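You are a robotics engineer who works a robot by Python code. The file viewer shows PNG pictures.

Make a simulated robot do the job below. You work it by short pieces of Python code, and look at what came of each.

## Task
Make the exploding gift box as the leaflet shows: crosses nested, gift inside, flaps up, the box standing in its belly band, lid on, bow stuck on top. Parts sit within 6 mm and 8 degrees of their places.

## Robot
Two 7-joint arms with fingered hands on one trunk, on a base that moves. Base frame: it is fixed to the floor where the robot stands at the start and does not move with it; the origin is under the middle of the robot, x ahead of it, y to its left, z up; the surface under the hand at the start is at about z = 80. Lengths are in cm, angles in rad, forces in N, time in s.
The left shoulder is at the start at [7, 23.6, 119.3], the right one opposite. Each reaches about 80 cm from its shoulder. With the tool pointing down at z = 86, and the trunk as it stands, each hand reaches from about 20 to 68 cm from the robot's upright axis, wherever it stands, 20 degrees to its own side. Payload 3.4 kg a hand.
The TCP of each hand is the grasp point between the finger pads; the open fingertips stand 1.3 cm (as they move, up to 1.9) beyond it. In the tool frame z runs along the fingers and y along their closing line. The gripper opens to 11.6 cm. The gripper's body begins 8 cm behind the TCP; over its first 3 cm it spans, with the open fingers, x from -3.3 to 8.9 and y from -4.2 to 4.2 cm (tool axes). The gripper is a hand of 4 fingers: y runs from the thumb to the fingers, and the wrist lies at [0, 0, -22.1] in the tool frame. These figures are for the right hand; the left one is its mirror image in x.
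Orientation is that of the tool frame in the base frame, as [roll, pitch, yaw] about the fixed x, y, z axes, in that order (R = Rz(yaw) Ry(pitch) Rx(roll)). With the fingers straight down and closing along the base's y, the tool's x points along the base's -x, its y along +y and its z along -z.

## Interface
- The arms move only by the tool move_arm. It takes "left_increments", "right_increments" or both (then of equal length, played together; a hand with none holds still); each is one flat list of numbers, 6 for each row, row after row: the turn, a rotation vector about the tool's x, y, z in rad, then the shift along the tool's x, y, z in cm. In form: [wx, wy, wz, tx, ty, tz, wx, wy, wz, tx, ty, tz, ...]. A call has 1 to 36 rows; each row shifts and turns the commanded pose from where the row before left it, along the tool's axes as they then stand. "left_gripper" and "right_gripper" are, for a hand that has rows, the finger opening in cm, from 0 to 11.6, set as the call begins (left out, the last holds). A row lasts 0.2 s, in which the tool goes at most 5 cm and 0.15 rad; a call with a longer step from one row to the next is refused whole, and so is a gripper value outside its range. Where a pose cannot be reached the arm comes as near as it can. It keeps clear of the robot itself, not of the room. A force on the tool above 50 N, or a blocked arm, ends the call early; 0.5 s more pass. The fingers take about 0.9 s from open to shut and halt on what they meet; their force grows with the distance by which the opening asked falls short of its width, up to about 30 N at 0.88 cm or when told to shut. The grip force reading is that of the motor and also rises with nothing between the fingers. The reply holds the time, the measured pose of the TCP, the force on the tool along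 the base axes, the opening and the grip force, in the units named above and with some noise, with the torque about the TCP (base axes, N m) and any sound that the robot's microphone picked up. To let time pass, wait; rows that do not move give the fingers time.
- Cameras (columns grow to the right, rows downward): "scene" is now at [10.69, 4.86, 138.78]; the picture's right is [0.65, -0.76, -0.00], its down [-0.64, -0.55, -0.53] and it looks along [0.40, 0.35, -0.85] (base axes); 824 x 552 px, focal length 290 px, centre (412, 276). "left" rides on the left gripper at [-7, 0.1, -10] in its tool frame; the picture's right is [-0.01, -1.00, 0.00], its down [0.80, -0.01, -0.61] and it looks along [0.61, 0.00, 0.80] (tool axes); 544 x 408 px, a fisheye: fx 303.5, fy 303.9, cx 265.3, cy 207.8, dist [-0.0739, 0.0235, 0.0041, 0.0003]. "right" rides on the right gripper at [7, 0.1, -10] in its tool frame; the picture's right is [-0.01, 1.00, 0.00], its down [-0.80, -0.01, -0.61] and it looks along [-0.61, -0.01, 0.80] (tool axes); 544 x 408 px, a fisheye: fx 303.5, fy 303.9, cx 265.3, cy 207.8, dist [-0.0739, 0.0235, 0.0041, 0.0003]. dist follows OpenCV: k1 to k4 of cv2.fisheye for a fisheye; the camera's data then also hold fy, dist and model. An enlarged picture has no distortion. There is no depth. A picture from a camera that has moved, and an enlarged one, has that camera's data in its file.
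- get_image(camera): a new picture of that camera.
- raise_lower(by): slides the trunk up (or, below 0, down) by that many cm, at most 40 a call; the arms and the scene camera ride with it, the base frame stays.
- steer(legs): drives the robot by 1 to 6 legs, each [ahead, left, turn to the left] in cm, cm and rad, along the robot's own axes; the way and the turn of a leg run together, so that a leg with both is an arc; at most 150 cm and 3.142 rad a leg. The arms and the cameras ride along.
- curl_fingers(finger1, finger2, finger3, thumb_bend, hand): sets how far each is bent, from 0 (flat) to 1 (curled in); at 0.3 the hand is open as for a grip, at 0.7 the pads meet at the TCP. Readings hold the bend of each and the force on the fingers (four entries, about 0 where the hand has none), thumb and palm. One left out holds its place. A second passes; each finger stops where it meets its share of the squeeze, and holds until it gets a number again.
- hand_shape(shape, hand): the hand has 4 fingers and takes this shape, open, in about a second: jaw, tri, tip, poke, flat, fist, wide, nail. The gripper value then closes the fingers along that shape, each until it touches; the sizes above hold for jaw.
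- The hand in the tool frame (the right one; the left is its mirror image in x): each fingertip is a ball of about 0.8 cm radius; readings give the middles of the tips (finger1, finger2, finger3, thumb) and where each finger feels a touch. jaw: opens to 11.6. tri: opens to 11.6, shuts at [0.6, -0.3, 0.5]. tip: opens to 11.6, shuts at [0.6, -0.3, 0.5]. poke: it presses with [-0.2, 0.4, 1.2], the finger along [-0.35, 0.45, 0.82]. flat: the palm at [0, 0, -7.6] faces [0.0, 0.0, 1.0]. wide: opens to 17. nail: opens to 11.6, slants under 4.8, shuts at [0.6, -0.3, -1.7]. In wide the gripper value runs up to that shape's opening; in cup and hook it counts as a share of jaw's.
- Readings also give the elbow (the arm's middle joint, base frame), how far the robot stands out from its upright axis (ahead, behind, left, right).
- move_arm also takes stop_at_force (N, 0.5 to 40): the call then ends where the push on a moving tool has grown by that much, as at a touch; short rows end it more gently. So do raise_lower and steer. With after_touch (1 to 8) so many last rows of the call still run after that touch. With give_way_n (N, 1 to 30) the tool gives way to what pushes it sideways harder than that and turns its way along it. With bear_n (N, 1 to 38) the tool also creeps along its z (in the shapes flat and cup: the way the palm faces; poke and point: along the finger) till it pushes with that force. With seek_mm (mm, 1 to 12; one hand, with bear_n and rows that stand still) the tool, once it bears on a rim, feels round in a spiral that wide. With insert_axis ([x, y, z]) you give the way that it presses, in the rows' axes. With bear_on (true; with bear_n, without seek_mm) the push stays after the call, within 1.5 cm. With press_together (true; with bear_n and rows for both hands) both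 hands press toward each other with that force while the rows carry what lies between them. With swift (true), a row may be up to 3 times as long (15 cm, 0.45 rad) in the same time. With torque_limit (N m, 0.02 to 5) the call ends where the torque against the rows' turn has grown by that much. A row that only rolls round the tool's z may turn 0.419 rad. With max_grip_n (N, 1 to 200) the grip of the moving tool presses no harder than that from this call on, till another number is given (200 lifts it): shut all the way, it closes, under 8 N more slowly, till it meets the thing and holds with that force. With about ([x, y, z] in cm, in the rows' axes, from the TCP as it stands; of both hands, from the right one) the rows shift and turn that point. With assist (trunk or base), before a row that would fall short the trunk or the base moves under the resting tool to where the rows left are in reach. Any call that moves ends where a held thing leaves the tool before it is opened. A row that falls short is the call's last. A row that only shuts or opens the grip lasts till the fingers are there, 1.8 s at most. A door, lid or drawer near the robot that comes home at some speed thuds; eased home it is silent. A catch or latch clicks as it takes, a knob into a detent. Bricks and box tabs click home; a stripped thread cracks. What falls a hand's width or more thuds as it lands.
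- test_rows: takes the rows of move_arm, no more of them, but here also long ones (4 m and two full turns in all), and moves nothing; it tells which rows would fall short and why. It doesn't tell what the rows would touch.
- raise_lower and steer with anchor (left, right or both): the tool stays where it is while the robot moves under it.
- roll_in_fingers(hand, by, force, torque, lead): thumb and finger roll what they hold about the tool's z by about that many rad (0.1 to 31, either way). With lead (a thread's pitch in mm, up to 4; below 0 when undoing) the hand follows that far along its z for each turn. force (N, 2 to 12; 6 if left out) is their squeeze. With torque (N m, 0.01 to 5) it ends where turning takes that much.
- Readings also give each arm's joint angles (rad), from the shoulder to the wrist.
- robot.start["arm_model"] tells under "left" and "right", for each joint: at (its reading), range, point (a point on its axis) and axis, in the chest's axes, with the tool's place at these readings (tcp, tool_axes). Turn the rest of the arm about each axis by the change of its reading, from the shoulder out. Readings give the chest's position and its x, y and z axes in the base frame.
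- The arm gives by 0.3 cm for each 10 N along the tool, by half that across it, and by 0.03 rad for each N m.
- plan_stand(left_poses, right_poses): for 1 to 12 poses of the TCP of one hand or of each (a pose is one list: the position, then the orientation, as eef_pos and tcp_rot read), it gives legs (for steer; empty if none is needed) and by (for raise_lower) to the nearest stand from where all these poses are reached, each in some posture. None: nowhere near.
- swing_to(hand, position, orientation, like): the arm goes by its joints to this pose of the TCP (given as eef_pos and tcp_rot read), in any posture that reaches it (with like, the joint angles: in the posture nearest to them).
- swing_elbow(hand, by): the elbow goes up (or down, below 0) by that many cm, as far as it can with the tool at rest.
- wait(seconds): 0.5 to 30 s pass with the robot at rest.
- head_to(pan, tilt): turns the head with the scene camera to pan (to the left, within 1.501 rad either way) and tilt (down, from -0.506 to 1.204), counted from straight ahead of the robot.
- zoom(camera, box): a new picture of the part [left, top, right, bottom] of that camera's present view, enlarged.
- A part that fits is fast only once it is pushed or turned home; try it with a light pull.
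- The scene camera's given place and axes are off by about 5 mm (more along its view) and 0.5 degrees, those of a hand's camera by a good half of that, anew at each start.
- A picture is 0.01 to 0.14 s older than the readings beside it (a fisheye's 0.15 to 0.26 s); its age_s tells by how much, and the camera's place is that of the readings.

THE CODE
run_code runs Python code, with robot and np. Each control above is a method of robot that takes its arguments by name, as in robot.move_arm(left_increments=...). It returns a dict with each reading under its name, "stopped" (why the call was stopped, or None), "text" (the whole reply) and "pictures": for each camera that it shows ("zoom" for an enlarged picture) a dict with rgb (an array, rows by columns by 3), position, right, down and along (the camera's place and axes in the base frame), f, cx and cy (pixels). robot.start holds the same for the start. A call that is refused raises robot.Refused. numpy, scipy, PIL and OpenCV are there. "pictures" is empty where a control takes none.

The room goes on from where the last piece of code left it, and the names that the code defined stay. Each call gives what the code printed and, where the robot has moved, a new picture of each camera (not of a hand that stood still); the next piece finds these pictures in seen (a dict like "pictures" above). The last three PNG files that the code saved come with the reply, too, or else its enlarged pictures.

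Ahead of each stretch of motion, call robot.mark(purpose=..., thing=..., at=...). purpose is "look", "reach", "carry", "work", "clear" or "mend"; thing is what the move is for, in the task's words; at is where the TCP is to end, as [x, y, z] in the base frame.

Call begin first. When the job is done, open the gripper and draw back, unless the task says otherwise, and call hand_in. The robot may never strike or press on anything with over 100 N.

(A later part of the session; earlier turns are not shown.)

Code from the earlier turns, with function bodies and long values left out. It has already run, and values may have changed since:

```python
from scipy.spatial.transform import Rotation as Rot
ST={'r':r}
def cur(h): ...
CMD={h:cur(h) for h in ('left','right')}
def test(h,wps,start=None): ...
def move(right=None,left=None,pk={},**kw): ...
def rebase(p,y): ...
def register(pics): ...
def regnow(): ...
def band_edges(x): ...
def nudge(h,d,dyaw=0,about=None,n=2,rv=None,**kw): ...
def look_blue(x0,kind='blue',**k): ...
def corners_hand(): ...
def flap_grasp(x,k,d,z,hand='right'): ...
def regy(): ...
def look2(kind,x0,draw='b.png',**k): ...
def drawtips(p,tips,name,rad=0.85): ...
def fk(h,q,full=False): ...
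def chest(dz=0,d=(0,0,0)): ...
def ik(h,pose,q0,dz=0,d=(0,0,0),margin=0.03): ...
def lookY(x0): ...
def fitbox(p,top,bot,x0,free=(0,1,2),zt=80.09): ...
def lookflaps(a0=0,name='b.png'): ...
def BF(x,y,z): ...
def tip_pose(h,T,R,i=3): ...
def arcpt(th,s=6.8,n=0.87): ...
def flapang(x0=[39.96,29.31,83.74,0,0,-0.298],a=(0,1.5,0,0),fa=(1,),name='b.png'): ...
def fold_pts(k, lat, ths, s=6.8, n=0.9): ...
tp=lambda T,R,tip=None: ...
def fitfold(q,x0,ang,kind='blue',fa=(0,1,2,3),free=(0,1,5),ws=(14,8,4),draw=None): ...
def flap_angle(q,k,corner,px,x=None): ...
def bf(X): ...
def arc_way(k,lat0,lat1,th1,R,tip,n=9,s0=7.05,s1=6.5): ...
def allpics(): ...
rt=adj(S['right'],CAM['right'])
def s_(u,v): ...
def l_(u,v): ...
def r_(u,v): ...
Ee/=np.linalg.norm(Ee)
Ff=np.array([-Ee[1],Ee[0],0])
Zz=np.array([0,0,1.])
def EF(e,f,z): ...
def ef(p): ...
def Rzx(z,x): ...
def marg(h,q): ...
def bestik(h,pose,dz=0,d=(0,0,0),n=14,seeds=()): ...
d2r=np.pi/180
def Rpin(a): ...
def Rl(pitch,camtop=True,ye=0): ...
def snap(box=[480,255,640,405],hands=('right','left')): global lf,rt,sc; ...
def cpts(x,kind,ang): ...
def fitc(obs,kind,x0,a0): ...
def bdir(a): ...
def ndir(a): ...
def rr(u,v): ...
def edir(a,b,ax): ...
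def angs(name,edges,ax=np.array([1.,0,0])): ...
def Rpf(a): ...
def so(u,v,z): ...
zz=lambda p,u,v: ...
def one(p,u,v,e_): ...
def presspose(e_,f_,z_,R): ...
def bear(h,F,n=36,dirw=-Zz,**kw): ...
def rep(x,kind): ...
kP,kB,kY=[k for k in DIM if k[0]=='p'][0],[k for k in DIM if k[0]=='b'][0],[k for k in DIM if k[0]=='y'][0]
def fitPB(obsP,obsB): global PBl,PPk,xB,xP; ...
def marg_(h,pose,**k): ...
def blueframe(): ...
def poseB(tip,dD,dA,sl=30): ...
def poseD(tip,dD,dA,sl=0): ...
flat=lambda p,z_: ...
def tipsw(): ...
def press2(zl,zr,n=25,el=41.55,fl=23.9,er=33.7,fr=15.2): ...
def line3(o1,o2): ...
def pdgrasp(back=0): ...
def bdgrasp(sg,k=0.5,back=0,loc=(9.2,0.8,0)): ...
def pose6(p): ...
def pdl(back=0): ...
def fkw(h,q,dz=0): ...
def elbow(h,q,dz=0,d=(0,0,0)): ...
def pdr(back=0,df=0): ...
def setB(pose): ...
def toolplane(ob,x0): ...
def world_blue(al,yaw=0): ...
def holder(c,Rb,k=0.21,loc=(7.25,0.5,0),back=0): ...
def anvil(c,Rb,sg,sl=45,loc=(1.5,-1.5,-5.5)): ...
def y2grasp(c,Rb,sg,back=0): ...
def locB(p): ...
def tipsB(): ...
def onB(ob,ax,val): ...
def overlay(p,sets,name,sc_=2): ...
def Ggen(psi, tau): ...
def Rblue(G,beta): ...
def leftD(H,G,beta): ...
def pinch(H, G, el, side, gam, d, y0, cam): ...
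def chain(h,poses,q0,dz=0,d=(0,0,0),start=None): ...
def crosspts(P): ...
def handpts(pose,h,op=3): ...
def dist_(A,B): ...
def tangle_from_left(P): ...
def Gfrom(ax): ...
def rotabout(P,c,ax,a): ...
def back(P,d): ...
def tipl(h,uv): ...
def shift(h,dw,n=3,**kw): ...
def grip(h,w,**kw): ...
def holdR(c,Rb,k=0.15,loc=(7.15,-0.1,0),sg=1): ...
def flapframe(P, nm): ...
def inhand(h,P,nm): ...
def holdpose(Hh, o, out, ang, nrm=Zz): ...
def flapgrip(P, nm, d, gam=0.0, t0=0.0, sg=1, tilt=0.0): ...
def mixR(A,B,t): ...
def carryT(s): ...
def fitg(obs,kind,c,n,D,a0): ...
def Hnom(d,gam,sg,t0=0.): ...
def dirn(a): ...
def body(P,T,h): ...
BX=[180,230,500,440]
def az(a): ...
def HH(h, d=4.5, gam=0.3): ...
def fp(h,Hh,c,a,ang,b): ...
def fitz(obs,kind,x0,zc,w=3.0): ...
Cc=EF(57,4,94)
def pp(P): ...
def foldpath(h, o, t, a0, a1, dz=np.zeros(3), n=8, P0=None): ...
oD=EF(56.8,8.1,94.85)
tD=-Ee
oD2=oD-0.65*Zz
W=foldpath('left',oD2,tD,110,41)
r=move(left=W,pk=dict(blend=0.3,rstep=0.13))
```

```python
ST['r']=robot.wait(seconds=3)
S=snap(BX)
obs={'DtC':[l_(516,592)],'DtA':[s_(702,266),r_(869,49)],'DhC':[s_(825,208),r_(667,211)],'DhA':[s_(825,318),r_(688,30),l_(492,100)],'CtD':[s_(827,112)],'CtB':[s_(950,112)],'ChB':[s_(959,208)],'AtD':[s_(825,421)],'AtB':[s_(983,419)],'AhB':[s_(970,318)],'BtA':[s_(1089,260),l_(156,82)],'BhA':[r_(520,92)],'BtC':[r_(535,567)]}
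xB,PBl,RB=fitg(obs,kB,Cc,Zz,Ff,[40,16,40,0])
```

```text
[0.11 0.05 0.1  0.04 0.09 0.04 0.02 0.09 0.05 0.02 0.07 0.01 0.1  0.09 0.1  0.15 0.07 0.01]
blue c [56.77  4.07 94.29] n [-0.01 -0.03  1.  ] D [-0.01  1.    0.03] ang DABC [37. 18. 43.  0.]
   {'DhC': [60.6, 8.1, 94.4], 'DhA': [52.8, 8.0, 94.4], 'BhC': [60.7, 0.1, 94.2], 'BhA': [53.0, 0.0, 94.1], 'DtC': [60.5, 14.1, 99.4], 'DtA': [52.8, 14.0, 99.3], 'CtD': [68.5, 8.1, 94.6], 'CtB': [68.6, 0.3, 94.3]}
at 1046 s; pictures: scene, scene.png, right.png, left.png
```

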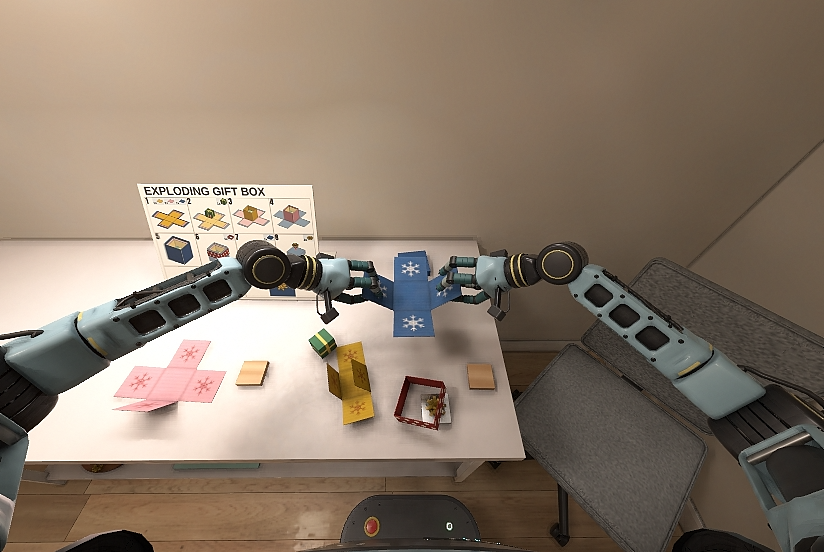

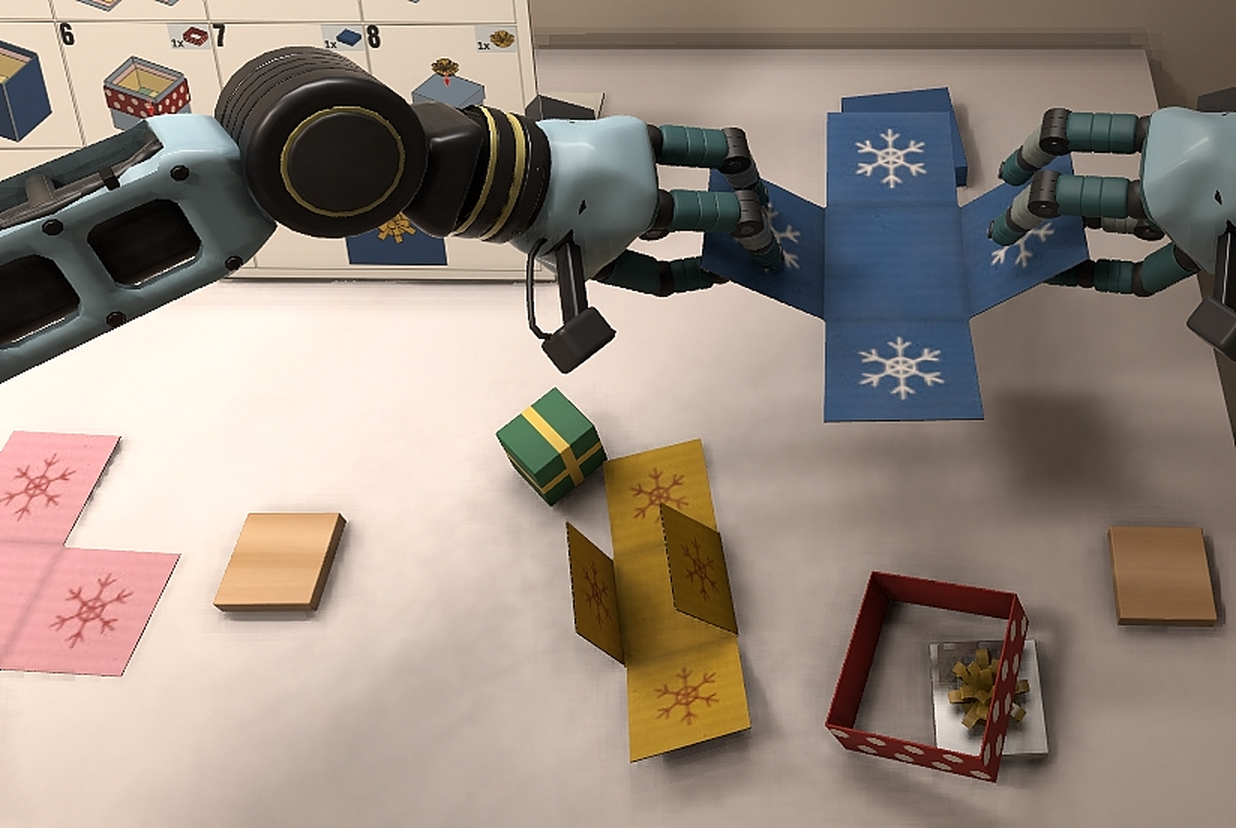

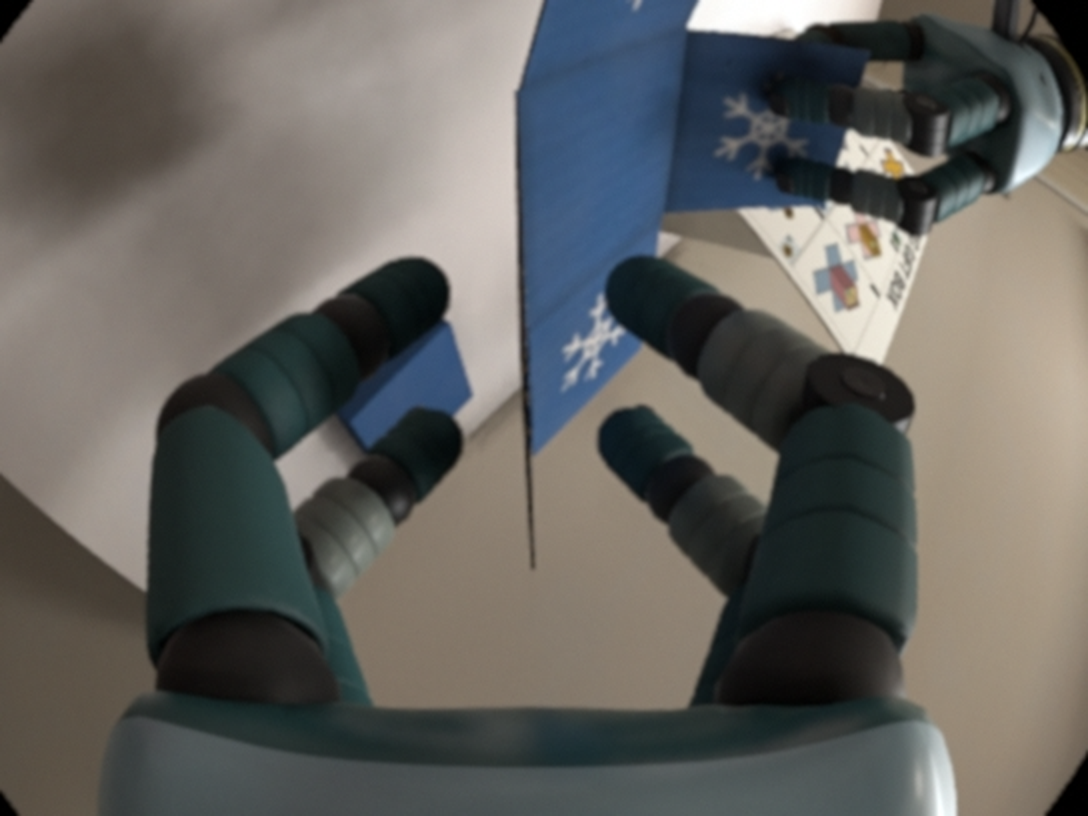

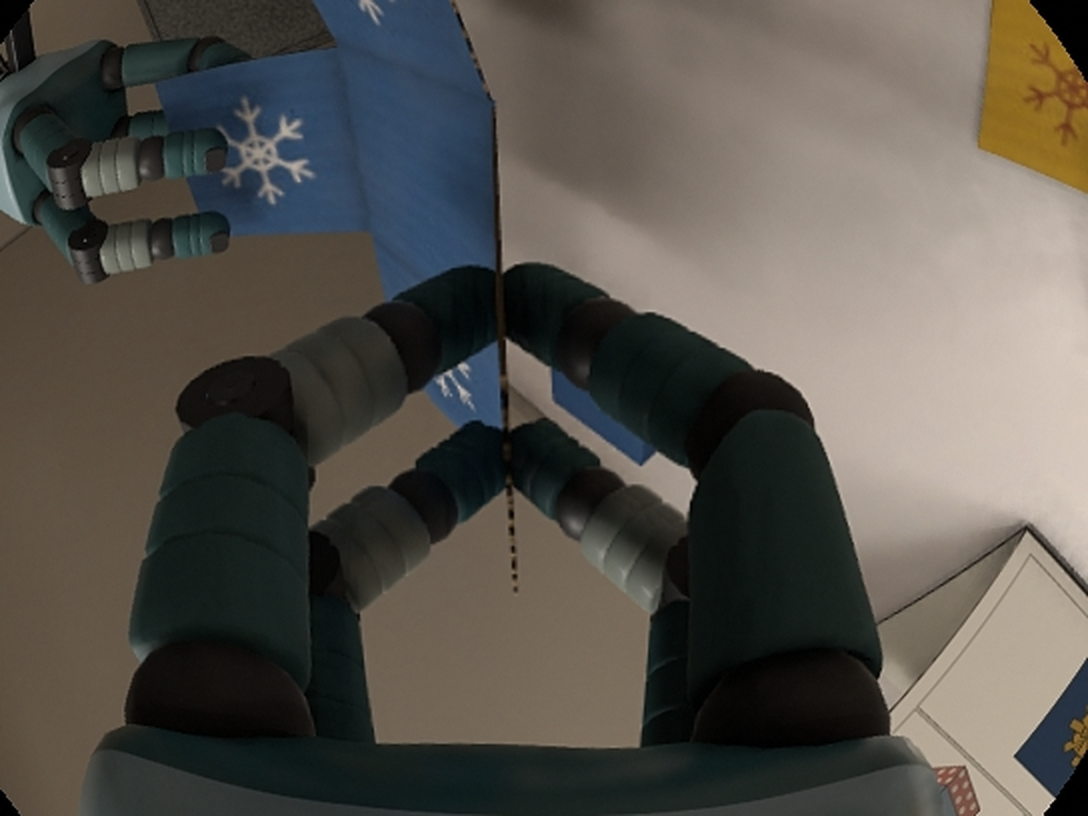

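```python
oB,F=flapframe(PBl,'B');tB=F[:,1];print(ef(oB),tB)
robot.mark(purpose='mend',thing='blue cross: raise the right flap again',at=list(map(float,CMD['right'][0])))
grip('right',0,max_grip_n=14)
W=foldpath('right',oB,tB,43,82,n=4)
print(dist_(handpts(W[-1],'right',3.5),handpts(cur('left'),'left',0)))
r=move(right=W,pk=dict(blend=0.3,rstep=0.13));print(r['left_force'])
grip('right',3.5)
S=snap(BX)
```

```text
[56.82  0.08 94.15] [0.94 0.33 0.01]
right w 0.37 [6.7, 12.5, 10.0, 0.0, 9.5, 0.0] F [0.6, 0.2, 0.1] None
7.035392836085247
t 1049.9 stopped None
right pos [54.07, 17.39, 99.3] rot [2.943, 0.307, -2.876] F [-1.0, -0.2, -0.9] T [-0.06, -0.01, 0.11] w 0.33 gf 14.4 ff [6.7, 12.1, 9.7, 0.0, 9.6, 0.0]
   tips [[1.87, 0.83, 0.12], [-1.87, 0.75, 0.27], [-1.94, -0.42, 0.21], [1.89, -0.41, 0.3]] q [1.056, 0.497, -1.089, 1.778, 0.969, -1.543, -0.476] elbow [41.6, -17.52, 113.19]
  + left_touch : [[-1.95, 0.29, 0.29], [1.87, 0.15, 0.29], [1.85, 0.11, 0.25], [-1.84, 0.24, 0.36]]
  + right_touch : [[1.94, 0.16, 0.1], [-1.91, 0.21, 0.33], [-1.9, 0.1, 0.3], [1.9, 0.07, 0.36]]
  + right joints allow a turn about the tool's z of : [4.189, -2.618]
[-0.3, 0.2, -0.2]
right w 3.52 [0.0, 0.0, 0.0, 0.0, 0.0, 0.0] F [-0.3, 0.3, 0.0] None
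at 1051 s; pictures: scene, right, scene.png, right.png, left.png
```

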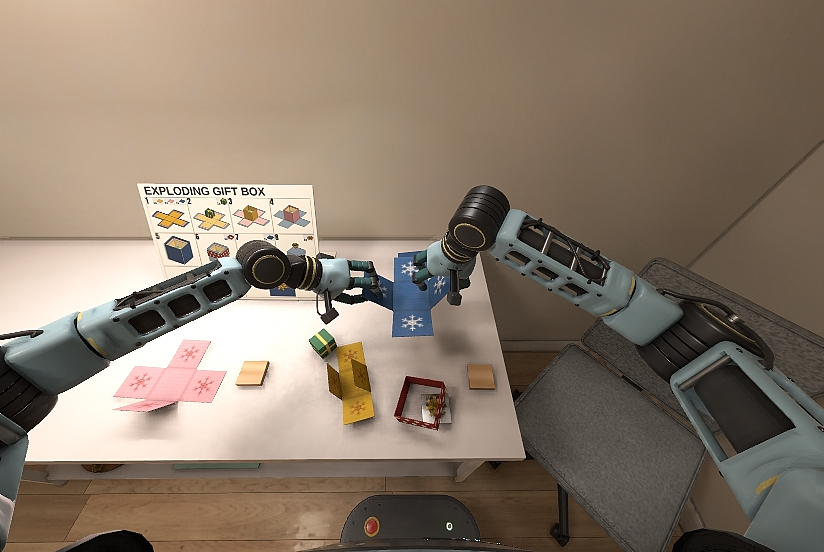

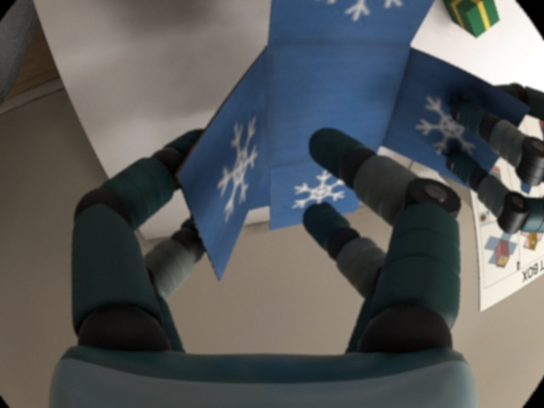

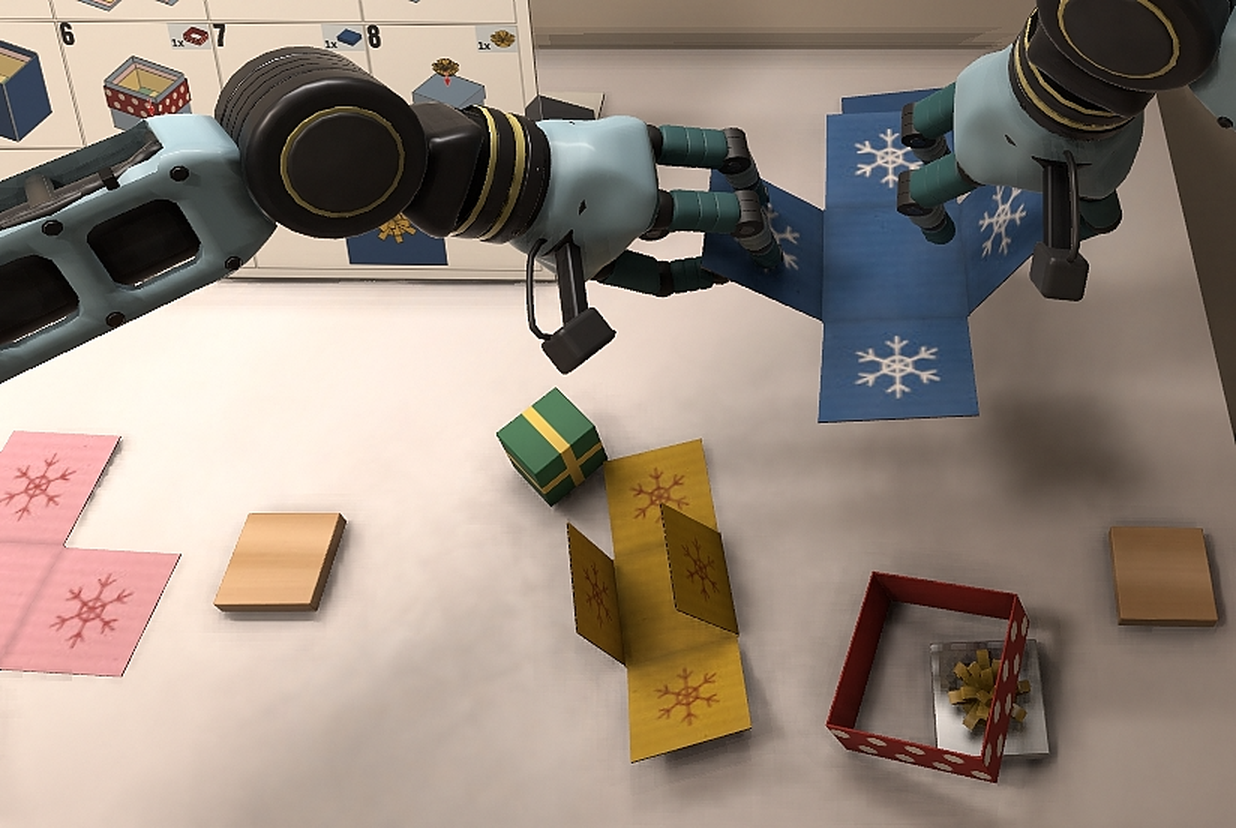

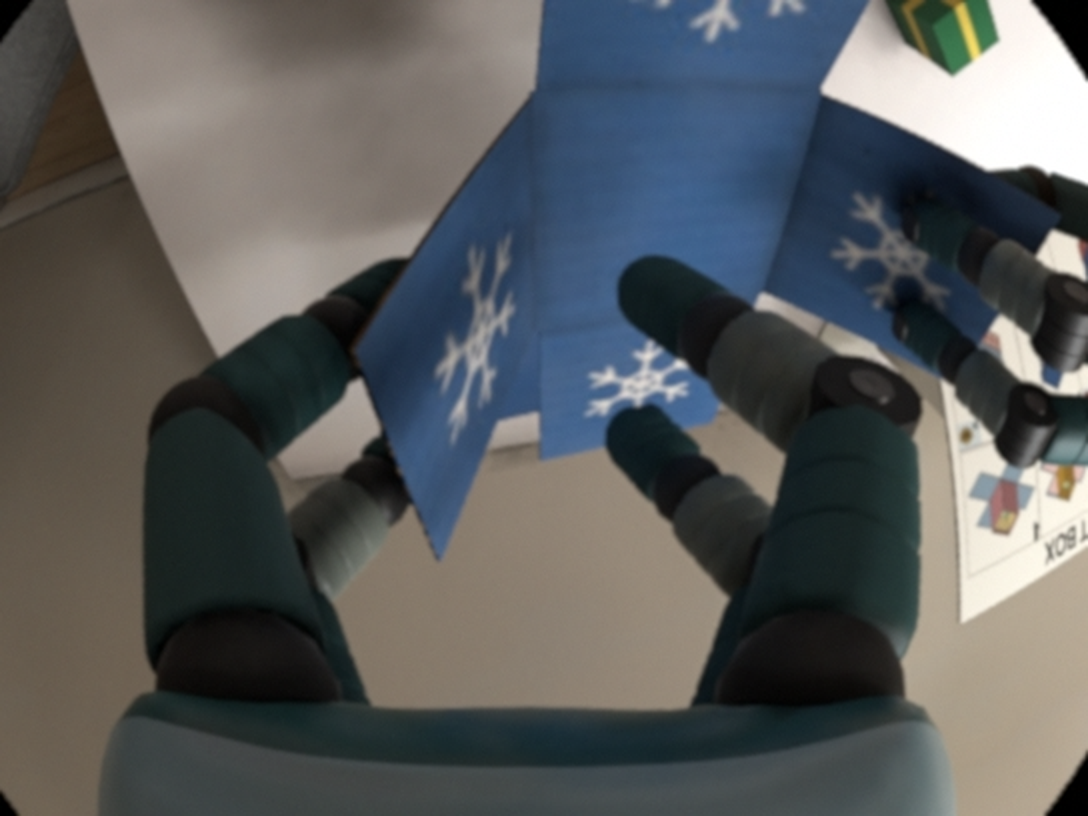

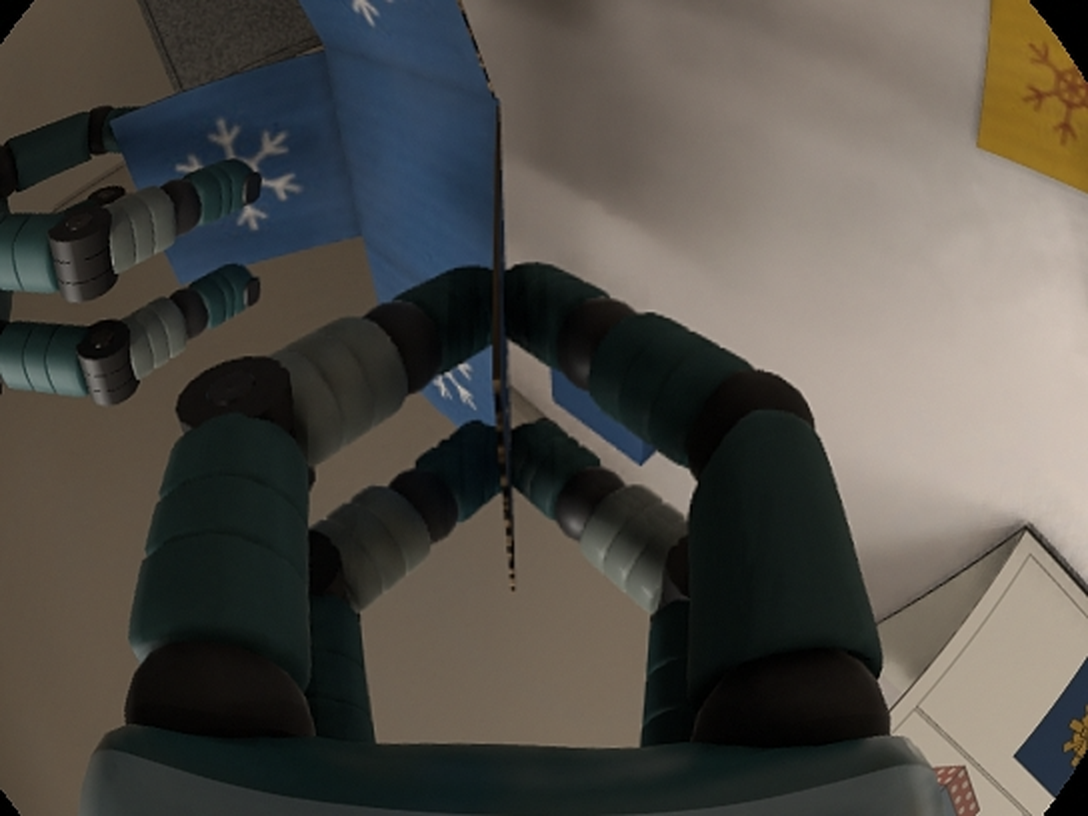

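```python
Cc=EF(56.8,4.05,94.2)
R1=foldpath('right',oB,tB,82,60,n=1)[0];R2=back(R1,5.5)
HA=HH('right',5.0,0.3)
RA=fp('right',HA,Cc,-135,18,4.0);RA0=back(RA,7)
mid=(Cc+az(-112)*15+Zz*7,mixR(R2[1],RA0[1],0.5))
WR=[R1,R2,mid,RA0]
PL=CMD['left'];WL=[rotabout(PL,Cc,Zz,a*d2r) for a in (15,30,45)]
print(chain('right',WR+[RA],ST['r']['right_joint angles'],start=cur('right')));print(chain('left',WL,ST['r']['left_joint angles'],start=cur('left')))
test('right',WR+[RA]);test('left',WL)
print(dist_(handpts(RA,'right',3),handpts(WL[-1],'left',0)))
robot.mark(purpose='clear',thing='blue cross (right flap)',at=list(map(float,R2[0])))
move(right=[R1,R2])
S=snap(BX)
```

```text
[(0.69, 0.0, [0.82, 0.71, -0.89, 1.82, 1.19, -1.18, -0.65]), (0.57, 0.0, [0.84, 0.82, -0.81, 1.94, 1.3, -1.26, -0.64]), (0.21, 0.0, [0.28, 1.23, -0.6, 2.31, 0.99, -0.61, -0.13]), (0.05, 0.0, [-0.59, 0.49, -0.31, 2.47, 0.03, -0.47, 0.08]), (0.28, 0.0, [-0.31, 0.37, -0.43, 2.23, 0.04, -0.52, 0.06])]
[(0.44, 0.0, [0.8, 0.98, -1.12, 2.07, 0.98, -0.72, -0.1]), (0.28, 0.0, [0.63, 0.89, -1.04, 2.23, 0.5, -0.96, 0.38]), (0.22, 0.0, [0.56, 0.72, -1.07, 2.29, 0.17, -1.29, 0.67])]
every row is in reach
right fingertips at the last pose, as now bent (base frame): [[47.6, 16.6, 97.9], [50.5, 14.0, 98.2], [49.8, 12.7, 93.4], [46.9, 15.1, 93.0]]
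every row is in reach
left fingertips at the last pose, as now bent (base frame): [[45.5, 23.7, 97.2], [46.4, 27.3, 98.0], [45.7, 27.7, 97.1], [44.9, 24.0, 96.4]]
4.17436342943037
t 1053.0 stopped None
right pos [54.02, 12.38, 103.0] rot [2.548, 0.256, -2.988] F [-0.9, -0.6, -0.2] T [0.02, -0.02, 0.02] w 3.53 gf 0.0 ff [0.0, 0.0, 0.1, 0.0, 0.0, 0.1]
   tips [[1.84, 2.46, 0.38], [-1.89, 2.56, 0.47], [-1.85, -2.56, 0.52], [1.91, -2.65, 0.47]] q [0.84, 0.822, -0.812, 1.96, 1.29, -1.262, -0.614] elbow [37.75, -26.81, 112.15]
  + left_touch : [[-1.94, 0.32, 0.32], [1.86, 0.25, 0.31], [1.88, 0.13, 0.27], [-1.81, 0.17, 0.42]]
  + right joints allow a turn about the tool's z of : [4.189, -2.443]
at 1053 s; pictures: scene, right, scene.png, right.png, left.png
```

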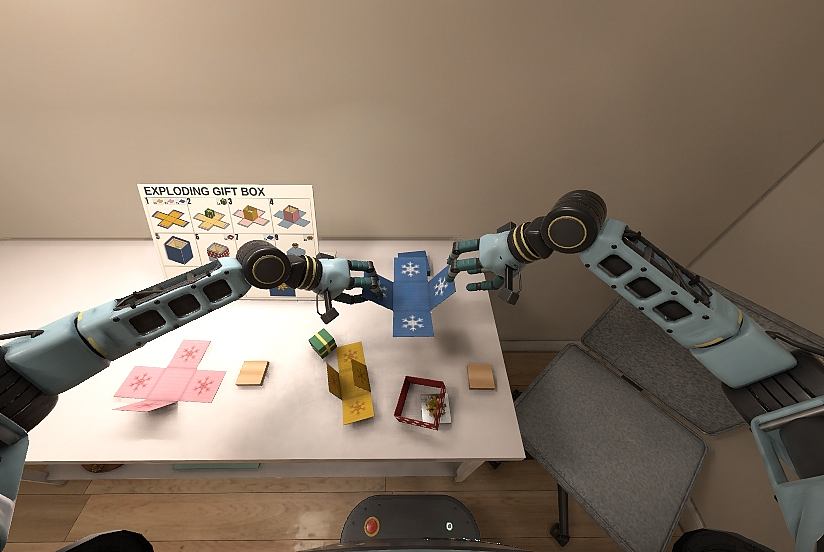

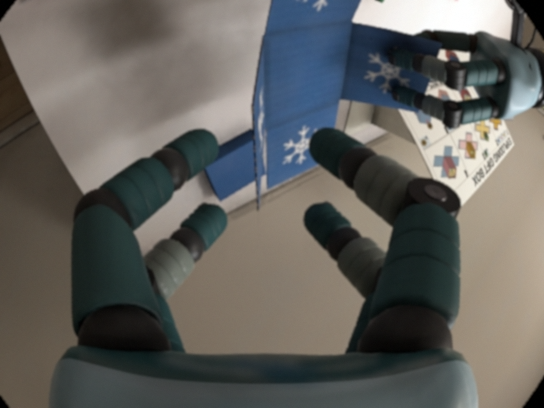

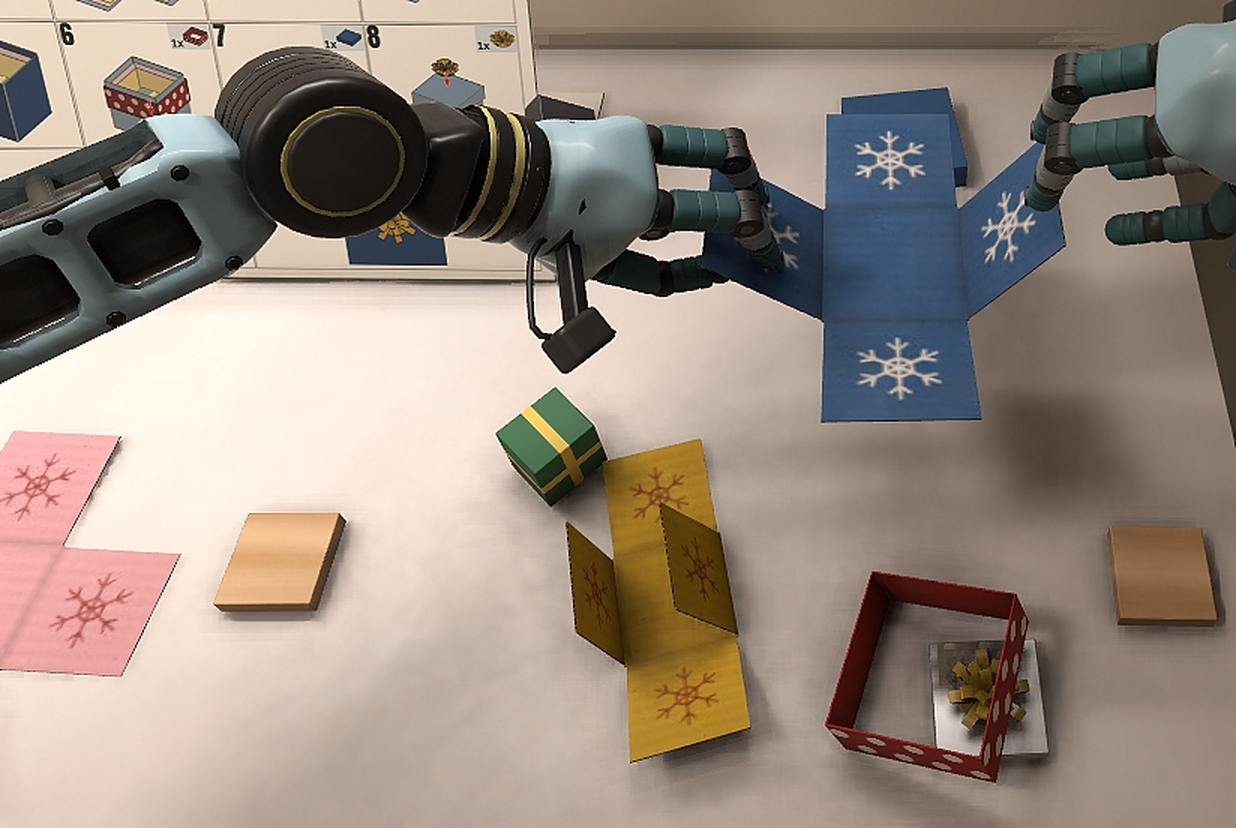

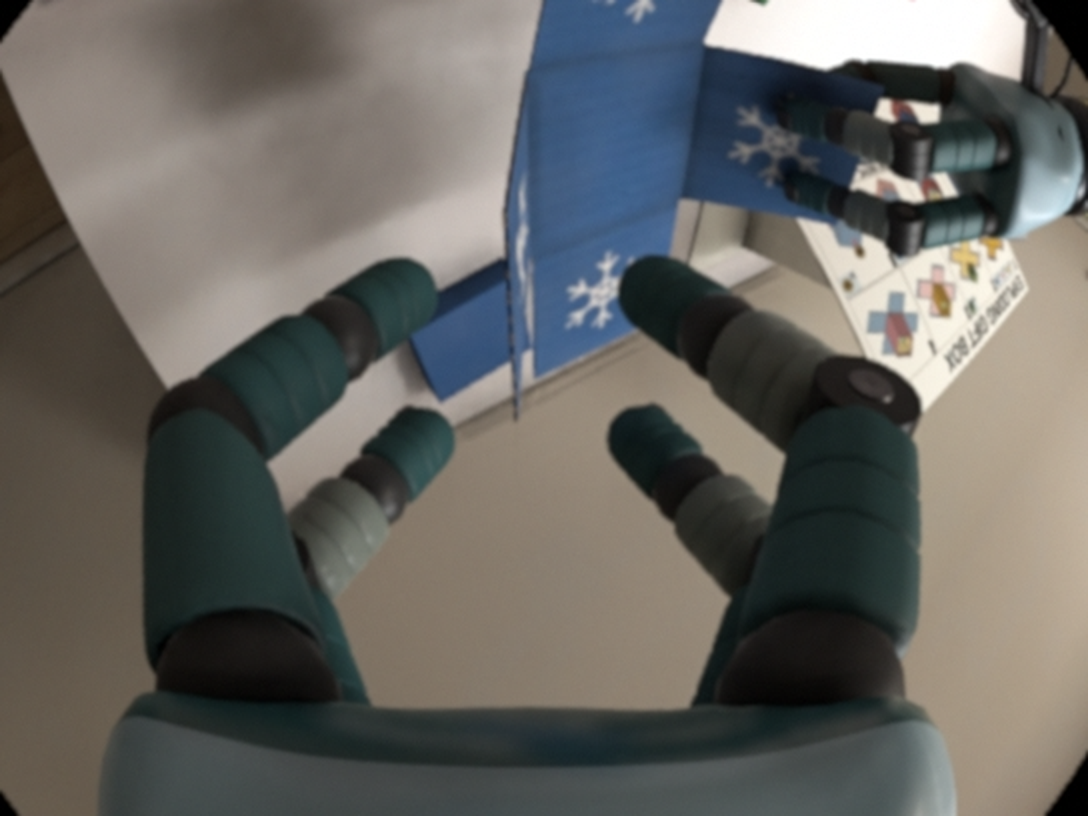

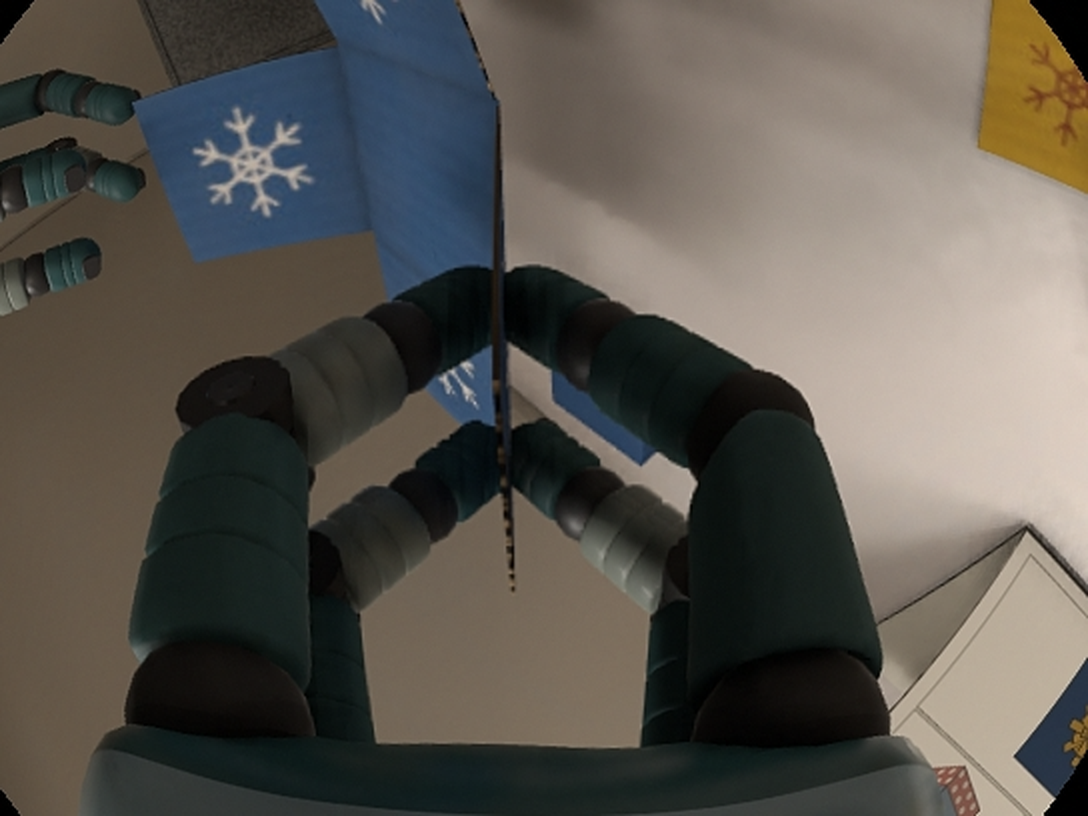

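```python
C2=Cc+4*Ee
PL=CMD['left'];WL=[(rotabout(PL,Cc,Zz,a*d2r)[0]+4*Ee*a/45,rotabout(PL,Cc,Zz,a*d2r)[1]) for a in (15,30,45)]
RA=fp('right',HA,C2,-135,18,4.0);RA0=back(RA,6.5)
mid=(C2+az(-118)*15.5+Zz*7,mixR(R2[1],RA0[1],0.5))
WR=[mid,RA0]
print(chain('right',WR+[RA],ST['r']['right_joint angles'],start=cur('right')))
oD3=C2+4*az(135);t3=np.cross(Zz,az(135))
L2=foldpath('left',oD3,t3,39,66,n=2,P0=WL[-1]);L3=back(L2[-1],5.5)
print(chain('left',WL+L2+[L3],ST['r']['left_joint angles'],start=cur('left')))
print(dist_(handpts(RA,'right',0),handpts(L2[-1],'left',3)),dist_(handpts(RA,'right',0),handpts(L3,'left',3)))
test('left',WL+L2+[L3])
```

```text
[(0.29, 0.0, [0.35, 1.13, -0.61, 2.23, 1.03, -0.68, -0.2]), (0.16, 0.0, [-0.39, 0.48, -0.36, 2.36, 0.09, -0.54, 0.09]), (0.39, 0.0, [-0.16, 0.36, -0.45, 2.12, 0.1, -0.54, 0.07])]
[(0.49, 0.0, [0.83, 0.96, -1.13, 2.02, 1.03, -0.71, -0.14]), (0.37, 0.0, [0.7, 0.87, -1.05, 2.14, 0.57, -0.93, 0.34]), (0.35, 0.0, [0.65, 0.69, -1.06, 2.17, 0.26, -1.22, 0.63]), (0.47, 0.0, [0.81, 0.55, -1.06, 2.05, 0.48, -1.5, 0.51]), (0.3, 0.0, [0.97, 0.39, -1.1, 1.84, 0.64, -1.71, 0.42]), (0.3, 0.0, [1.25, 0.48, -1.26, 1.95, 0.91, -1.71, 0.61])]
4.659271989879116 6.531709971092096
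every row is in reach
left fingertips at the last pose, as now bent (base frame): [[48.4, 23.6, 103.2], [49.7, 27.0, 104.2], [48.7, 27.5, 103.7], [47.6, 24.2, 102.7]]
at 1053 s; pictures: scene
```

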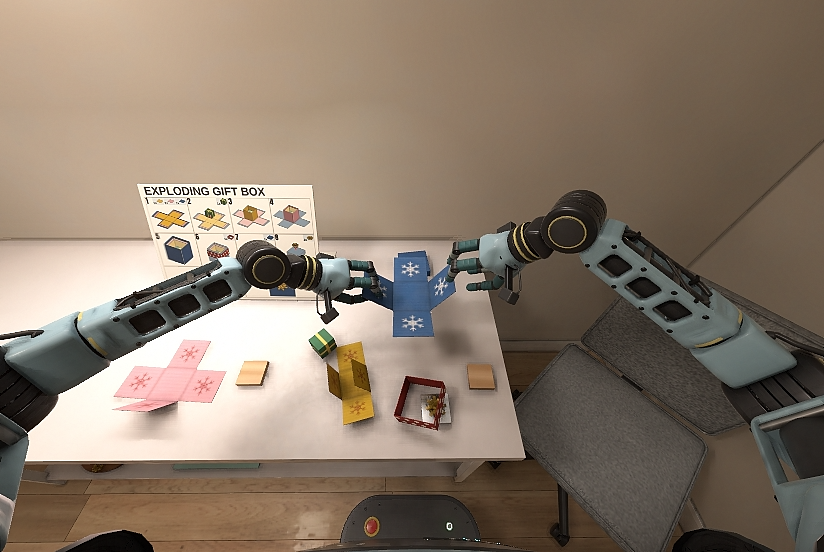

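```python
robot.mark(purpose='reach',thing='blue cross (third flap)',at=list(map(float,RA0[0])))
move(right=WR,left=WL)
S=snap(BX)
Q=Rot.from_rotvec(Zz*45*d2r).as_matrix()
xg=np.r_[C2+0.1*Zz,Rot.from_matrix(Q@RB).as_rotvec(),np.array([38,18,59,0])*d2r];Pg=cpts(xg[:6],kB,xg[6:])
overlay(rt,[(Pg,'red')],'right.png')
```

```text
t 1055.8 stopped None
right pos [47.89, 11.18, 97.61] rot [1.874, 0.09, 2.394] F [0.8, -0.5, -1.0] T [0.01, -0.02, 0.01] w 3.53 gf 0.1 ff [0.1, 0.0, 0.0, 0.1, 0.0, 0.0]
   tips [[1.84, 2.46, 0.38], [-1.89, 2.56, 0.47], [-1.85, -2.56, 0.52], [1.91, -2.65, 0.47]] q [-0.328, 0.618, -0.438, 2.353, -0.08, -0.524, 0.374] elbow [16.52, -29.54, 101.8]
left pos [49.18, 27.02, 97.23] rot [2.296, -0.201, 1.336] F [0.0, -0.1, -0.3] T [-0.01, 0.01, -0.02] w 0.01 gf 14.2 ff [12.9, 10.3, 10.0, 0.0, 13.3, 0.1]
   tips [[-1.88, 0.87, 0.3], [1.91, 0.81, 0.35], [1.93, -0.38, 0.33], [-1.83, -0.31, 0.47]] q [0.73, 0.721, -1.159, 2.166, 0.267, -1.203, 0.71] elbow [12.97, 51.51, 108.36]
  + left_touch : [[-1.89, 0.28, 0.26], [1.73, 0.21, 0.26], [1.93, 0.09, 0.35], [-1.73, 0.19, 0.37]]
  + left joints allow a turn about the tool's z of : [4.887, -3.316]
  + right joints allow a turn about the tool's z of : [2.269, -5.061]
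at 1056 s; pictures: scene, right, left, scene.png, left.png, right.png
```

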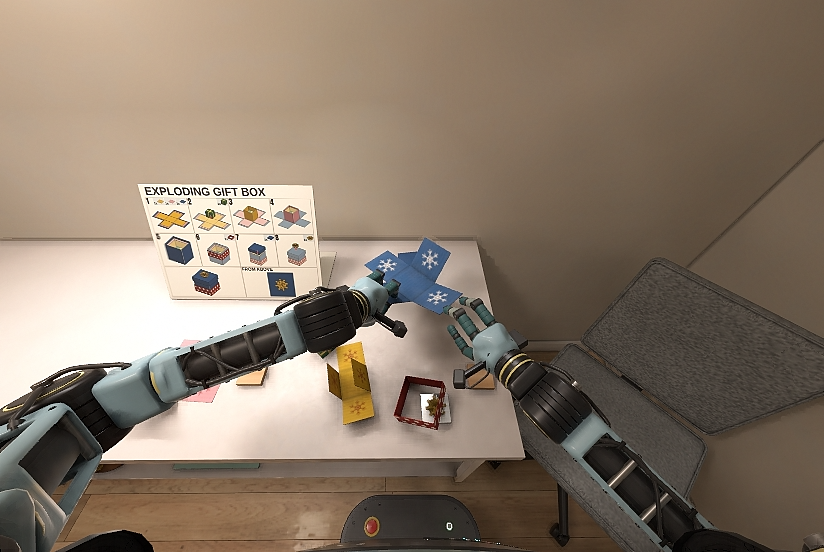

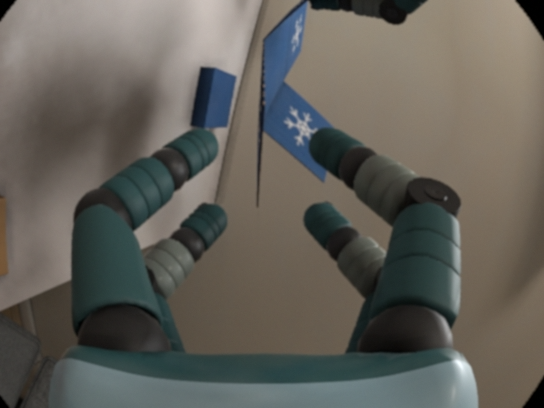

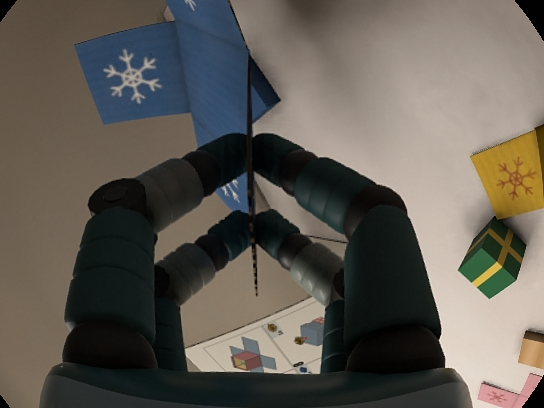

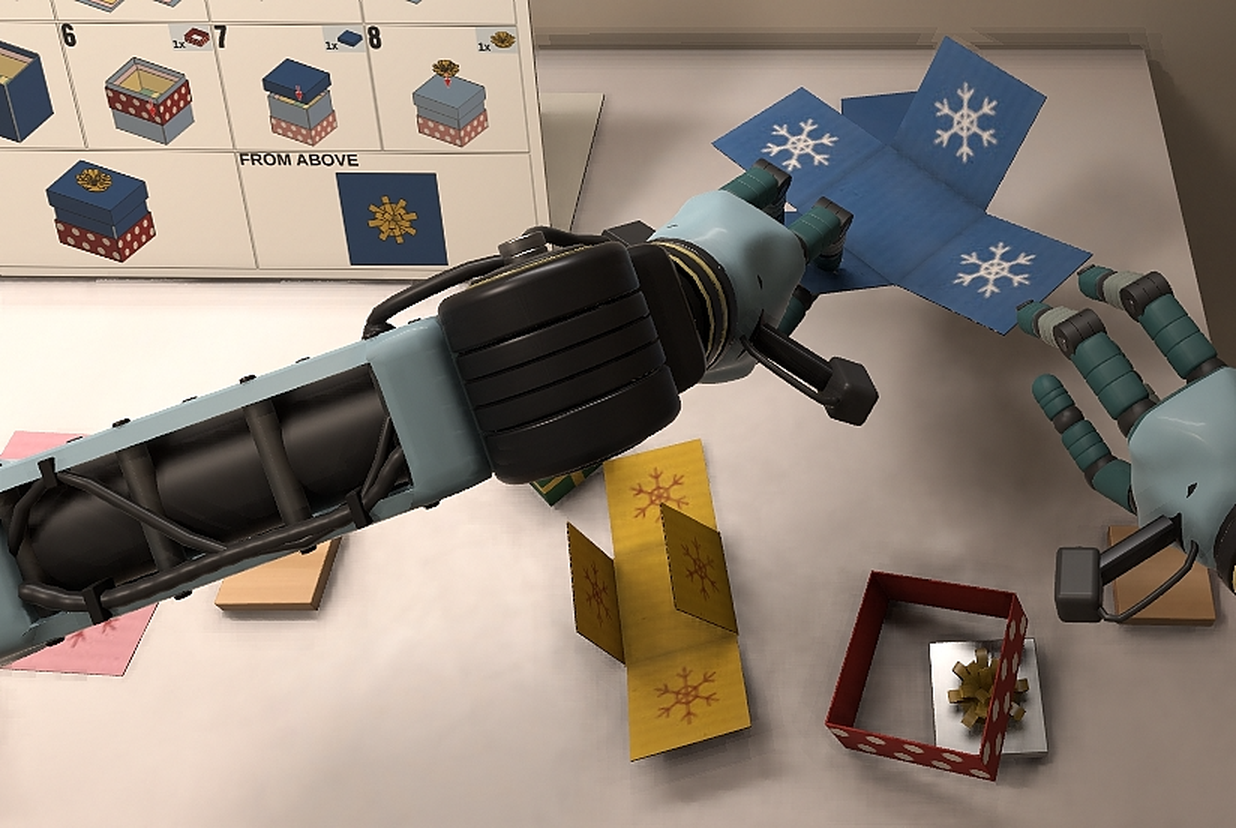

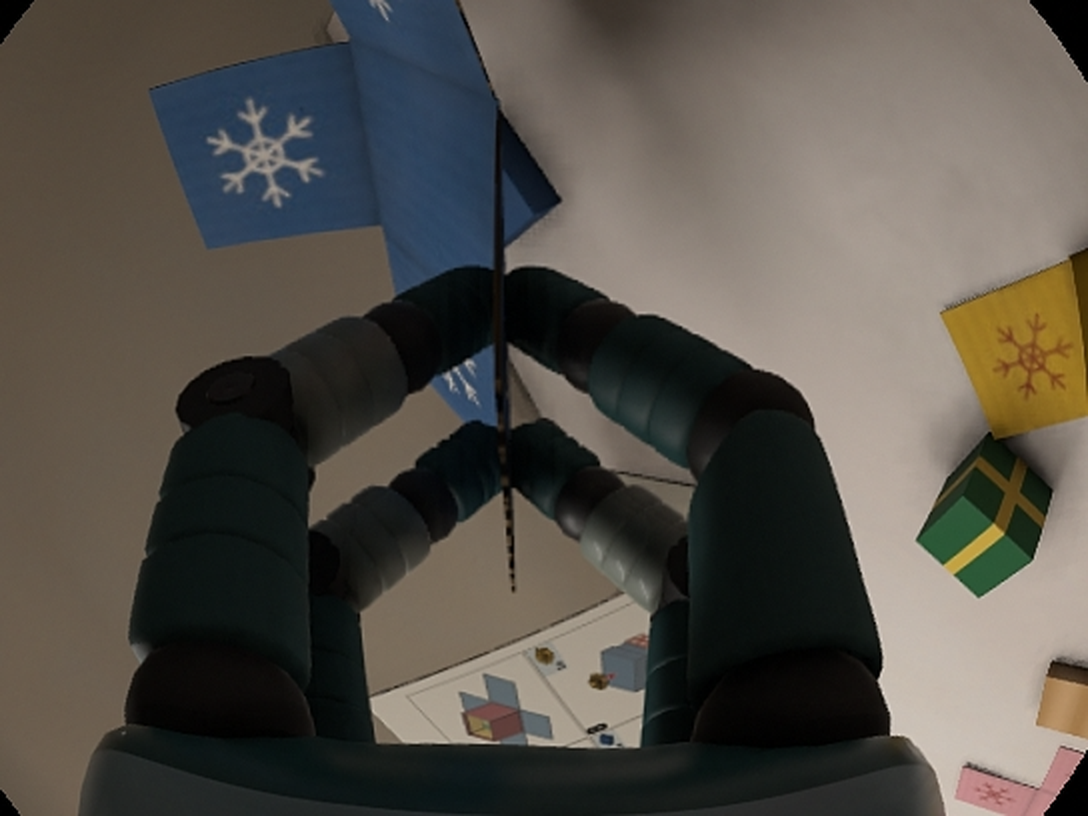

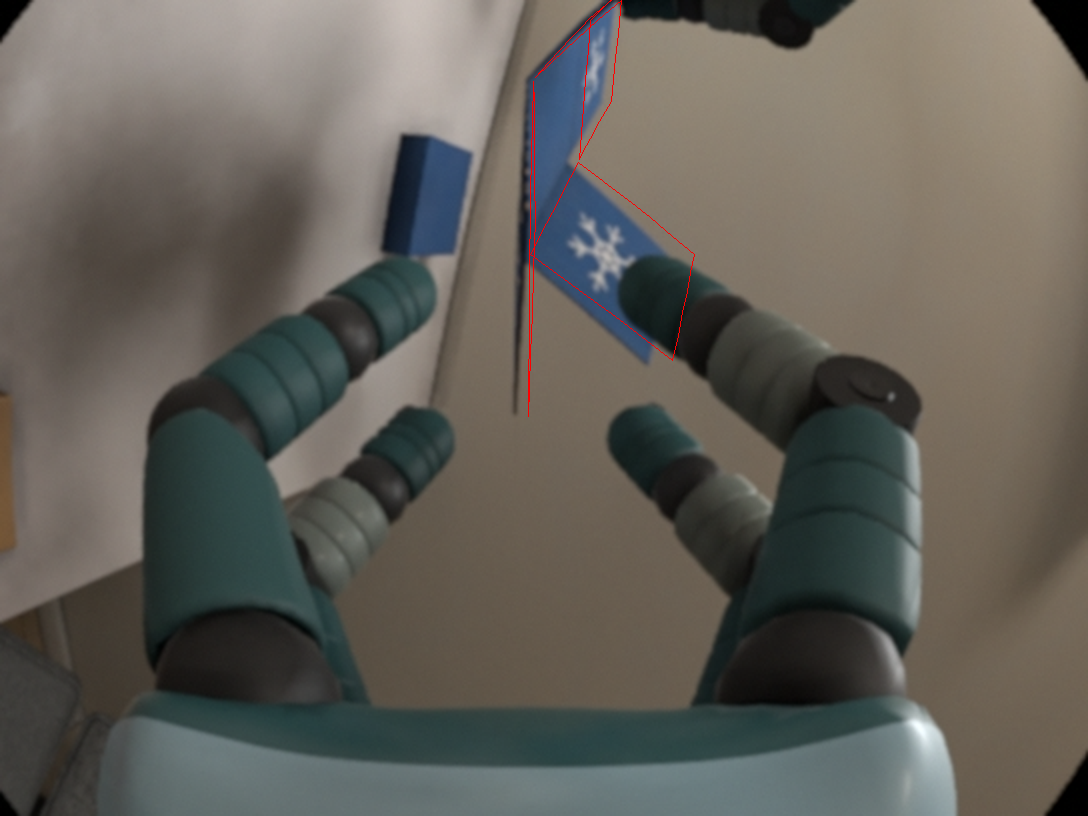

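```python
obs={'DtC':[l_(513,591)],'DhA':[s_(892,286),r_(527,80),l_(496,99)],'CtD':[s_(711,143)],'CtB':[s_(803,87)],'ChB':[s_(893,148),l_(383,226)],'AtD':[s_(1006,334)],'AtB':[s_(1093,254),r_(516,413)],'AhB':[s_(985,212),l_(351,41)],'BtA':[s_(1047,95),l_(149,90),r_(649,363)],'BtC':[s_(946,36),l_(208,249)]}
xB,PBl,RB=fitg(obs,kB,C2,Zz,az(135),[40,16,55,0])
RA=flapgrip(PBl,'A',5.0,-0.3);print(pp(RA));o,F=flapframe(PBl,'A');print(inhand('right',PBl,'A'))
```

```text
[0.   0.2  0.1  0.11 0.13 0.03 0.25 0.1  0.03 0.07 0.02 0.09 0.06 0.04 0.06 0.01 0.04 0.03]
blue c [60.81  4.06 93.86] n [ 0.05 -0.04  1.  ] D [-0.71  0.7   0.06] ang DABC [38. 17. 54.  2.]
   {'DhC': [60.7, 9.6, 94.1], 'DhA': [55.3, 4.1, 94.2], 'BhC': [66.4, 4.1, 93.6], 'BhA': [61.0, -1.5, 93.6], 'DtC': [56.5, 13.8, 99.2], 'DtA': [51.1, 8.2, 99.3], 'CtD': [66.3, 15.2, 94.2], 'CtB': [71.8, 9.8, 93.7]}
p [54.78 -2.26 95.46] z [ 0.83  0.46 -0.32] y [0.26 0.18 0.95] x [-0.49  0.87 -0.03]
(array([11.17, -2.57,  0.06]), array([[-0.33,  0.  , -0.95],
       [-0.94, -0.06,  0.33],
       [-0.05,  1.  ,  0.02]]))
at 1056 s; pictures: none, as the robot has not moved
```

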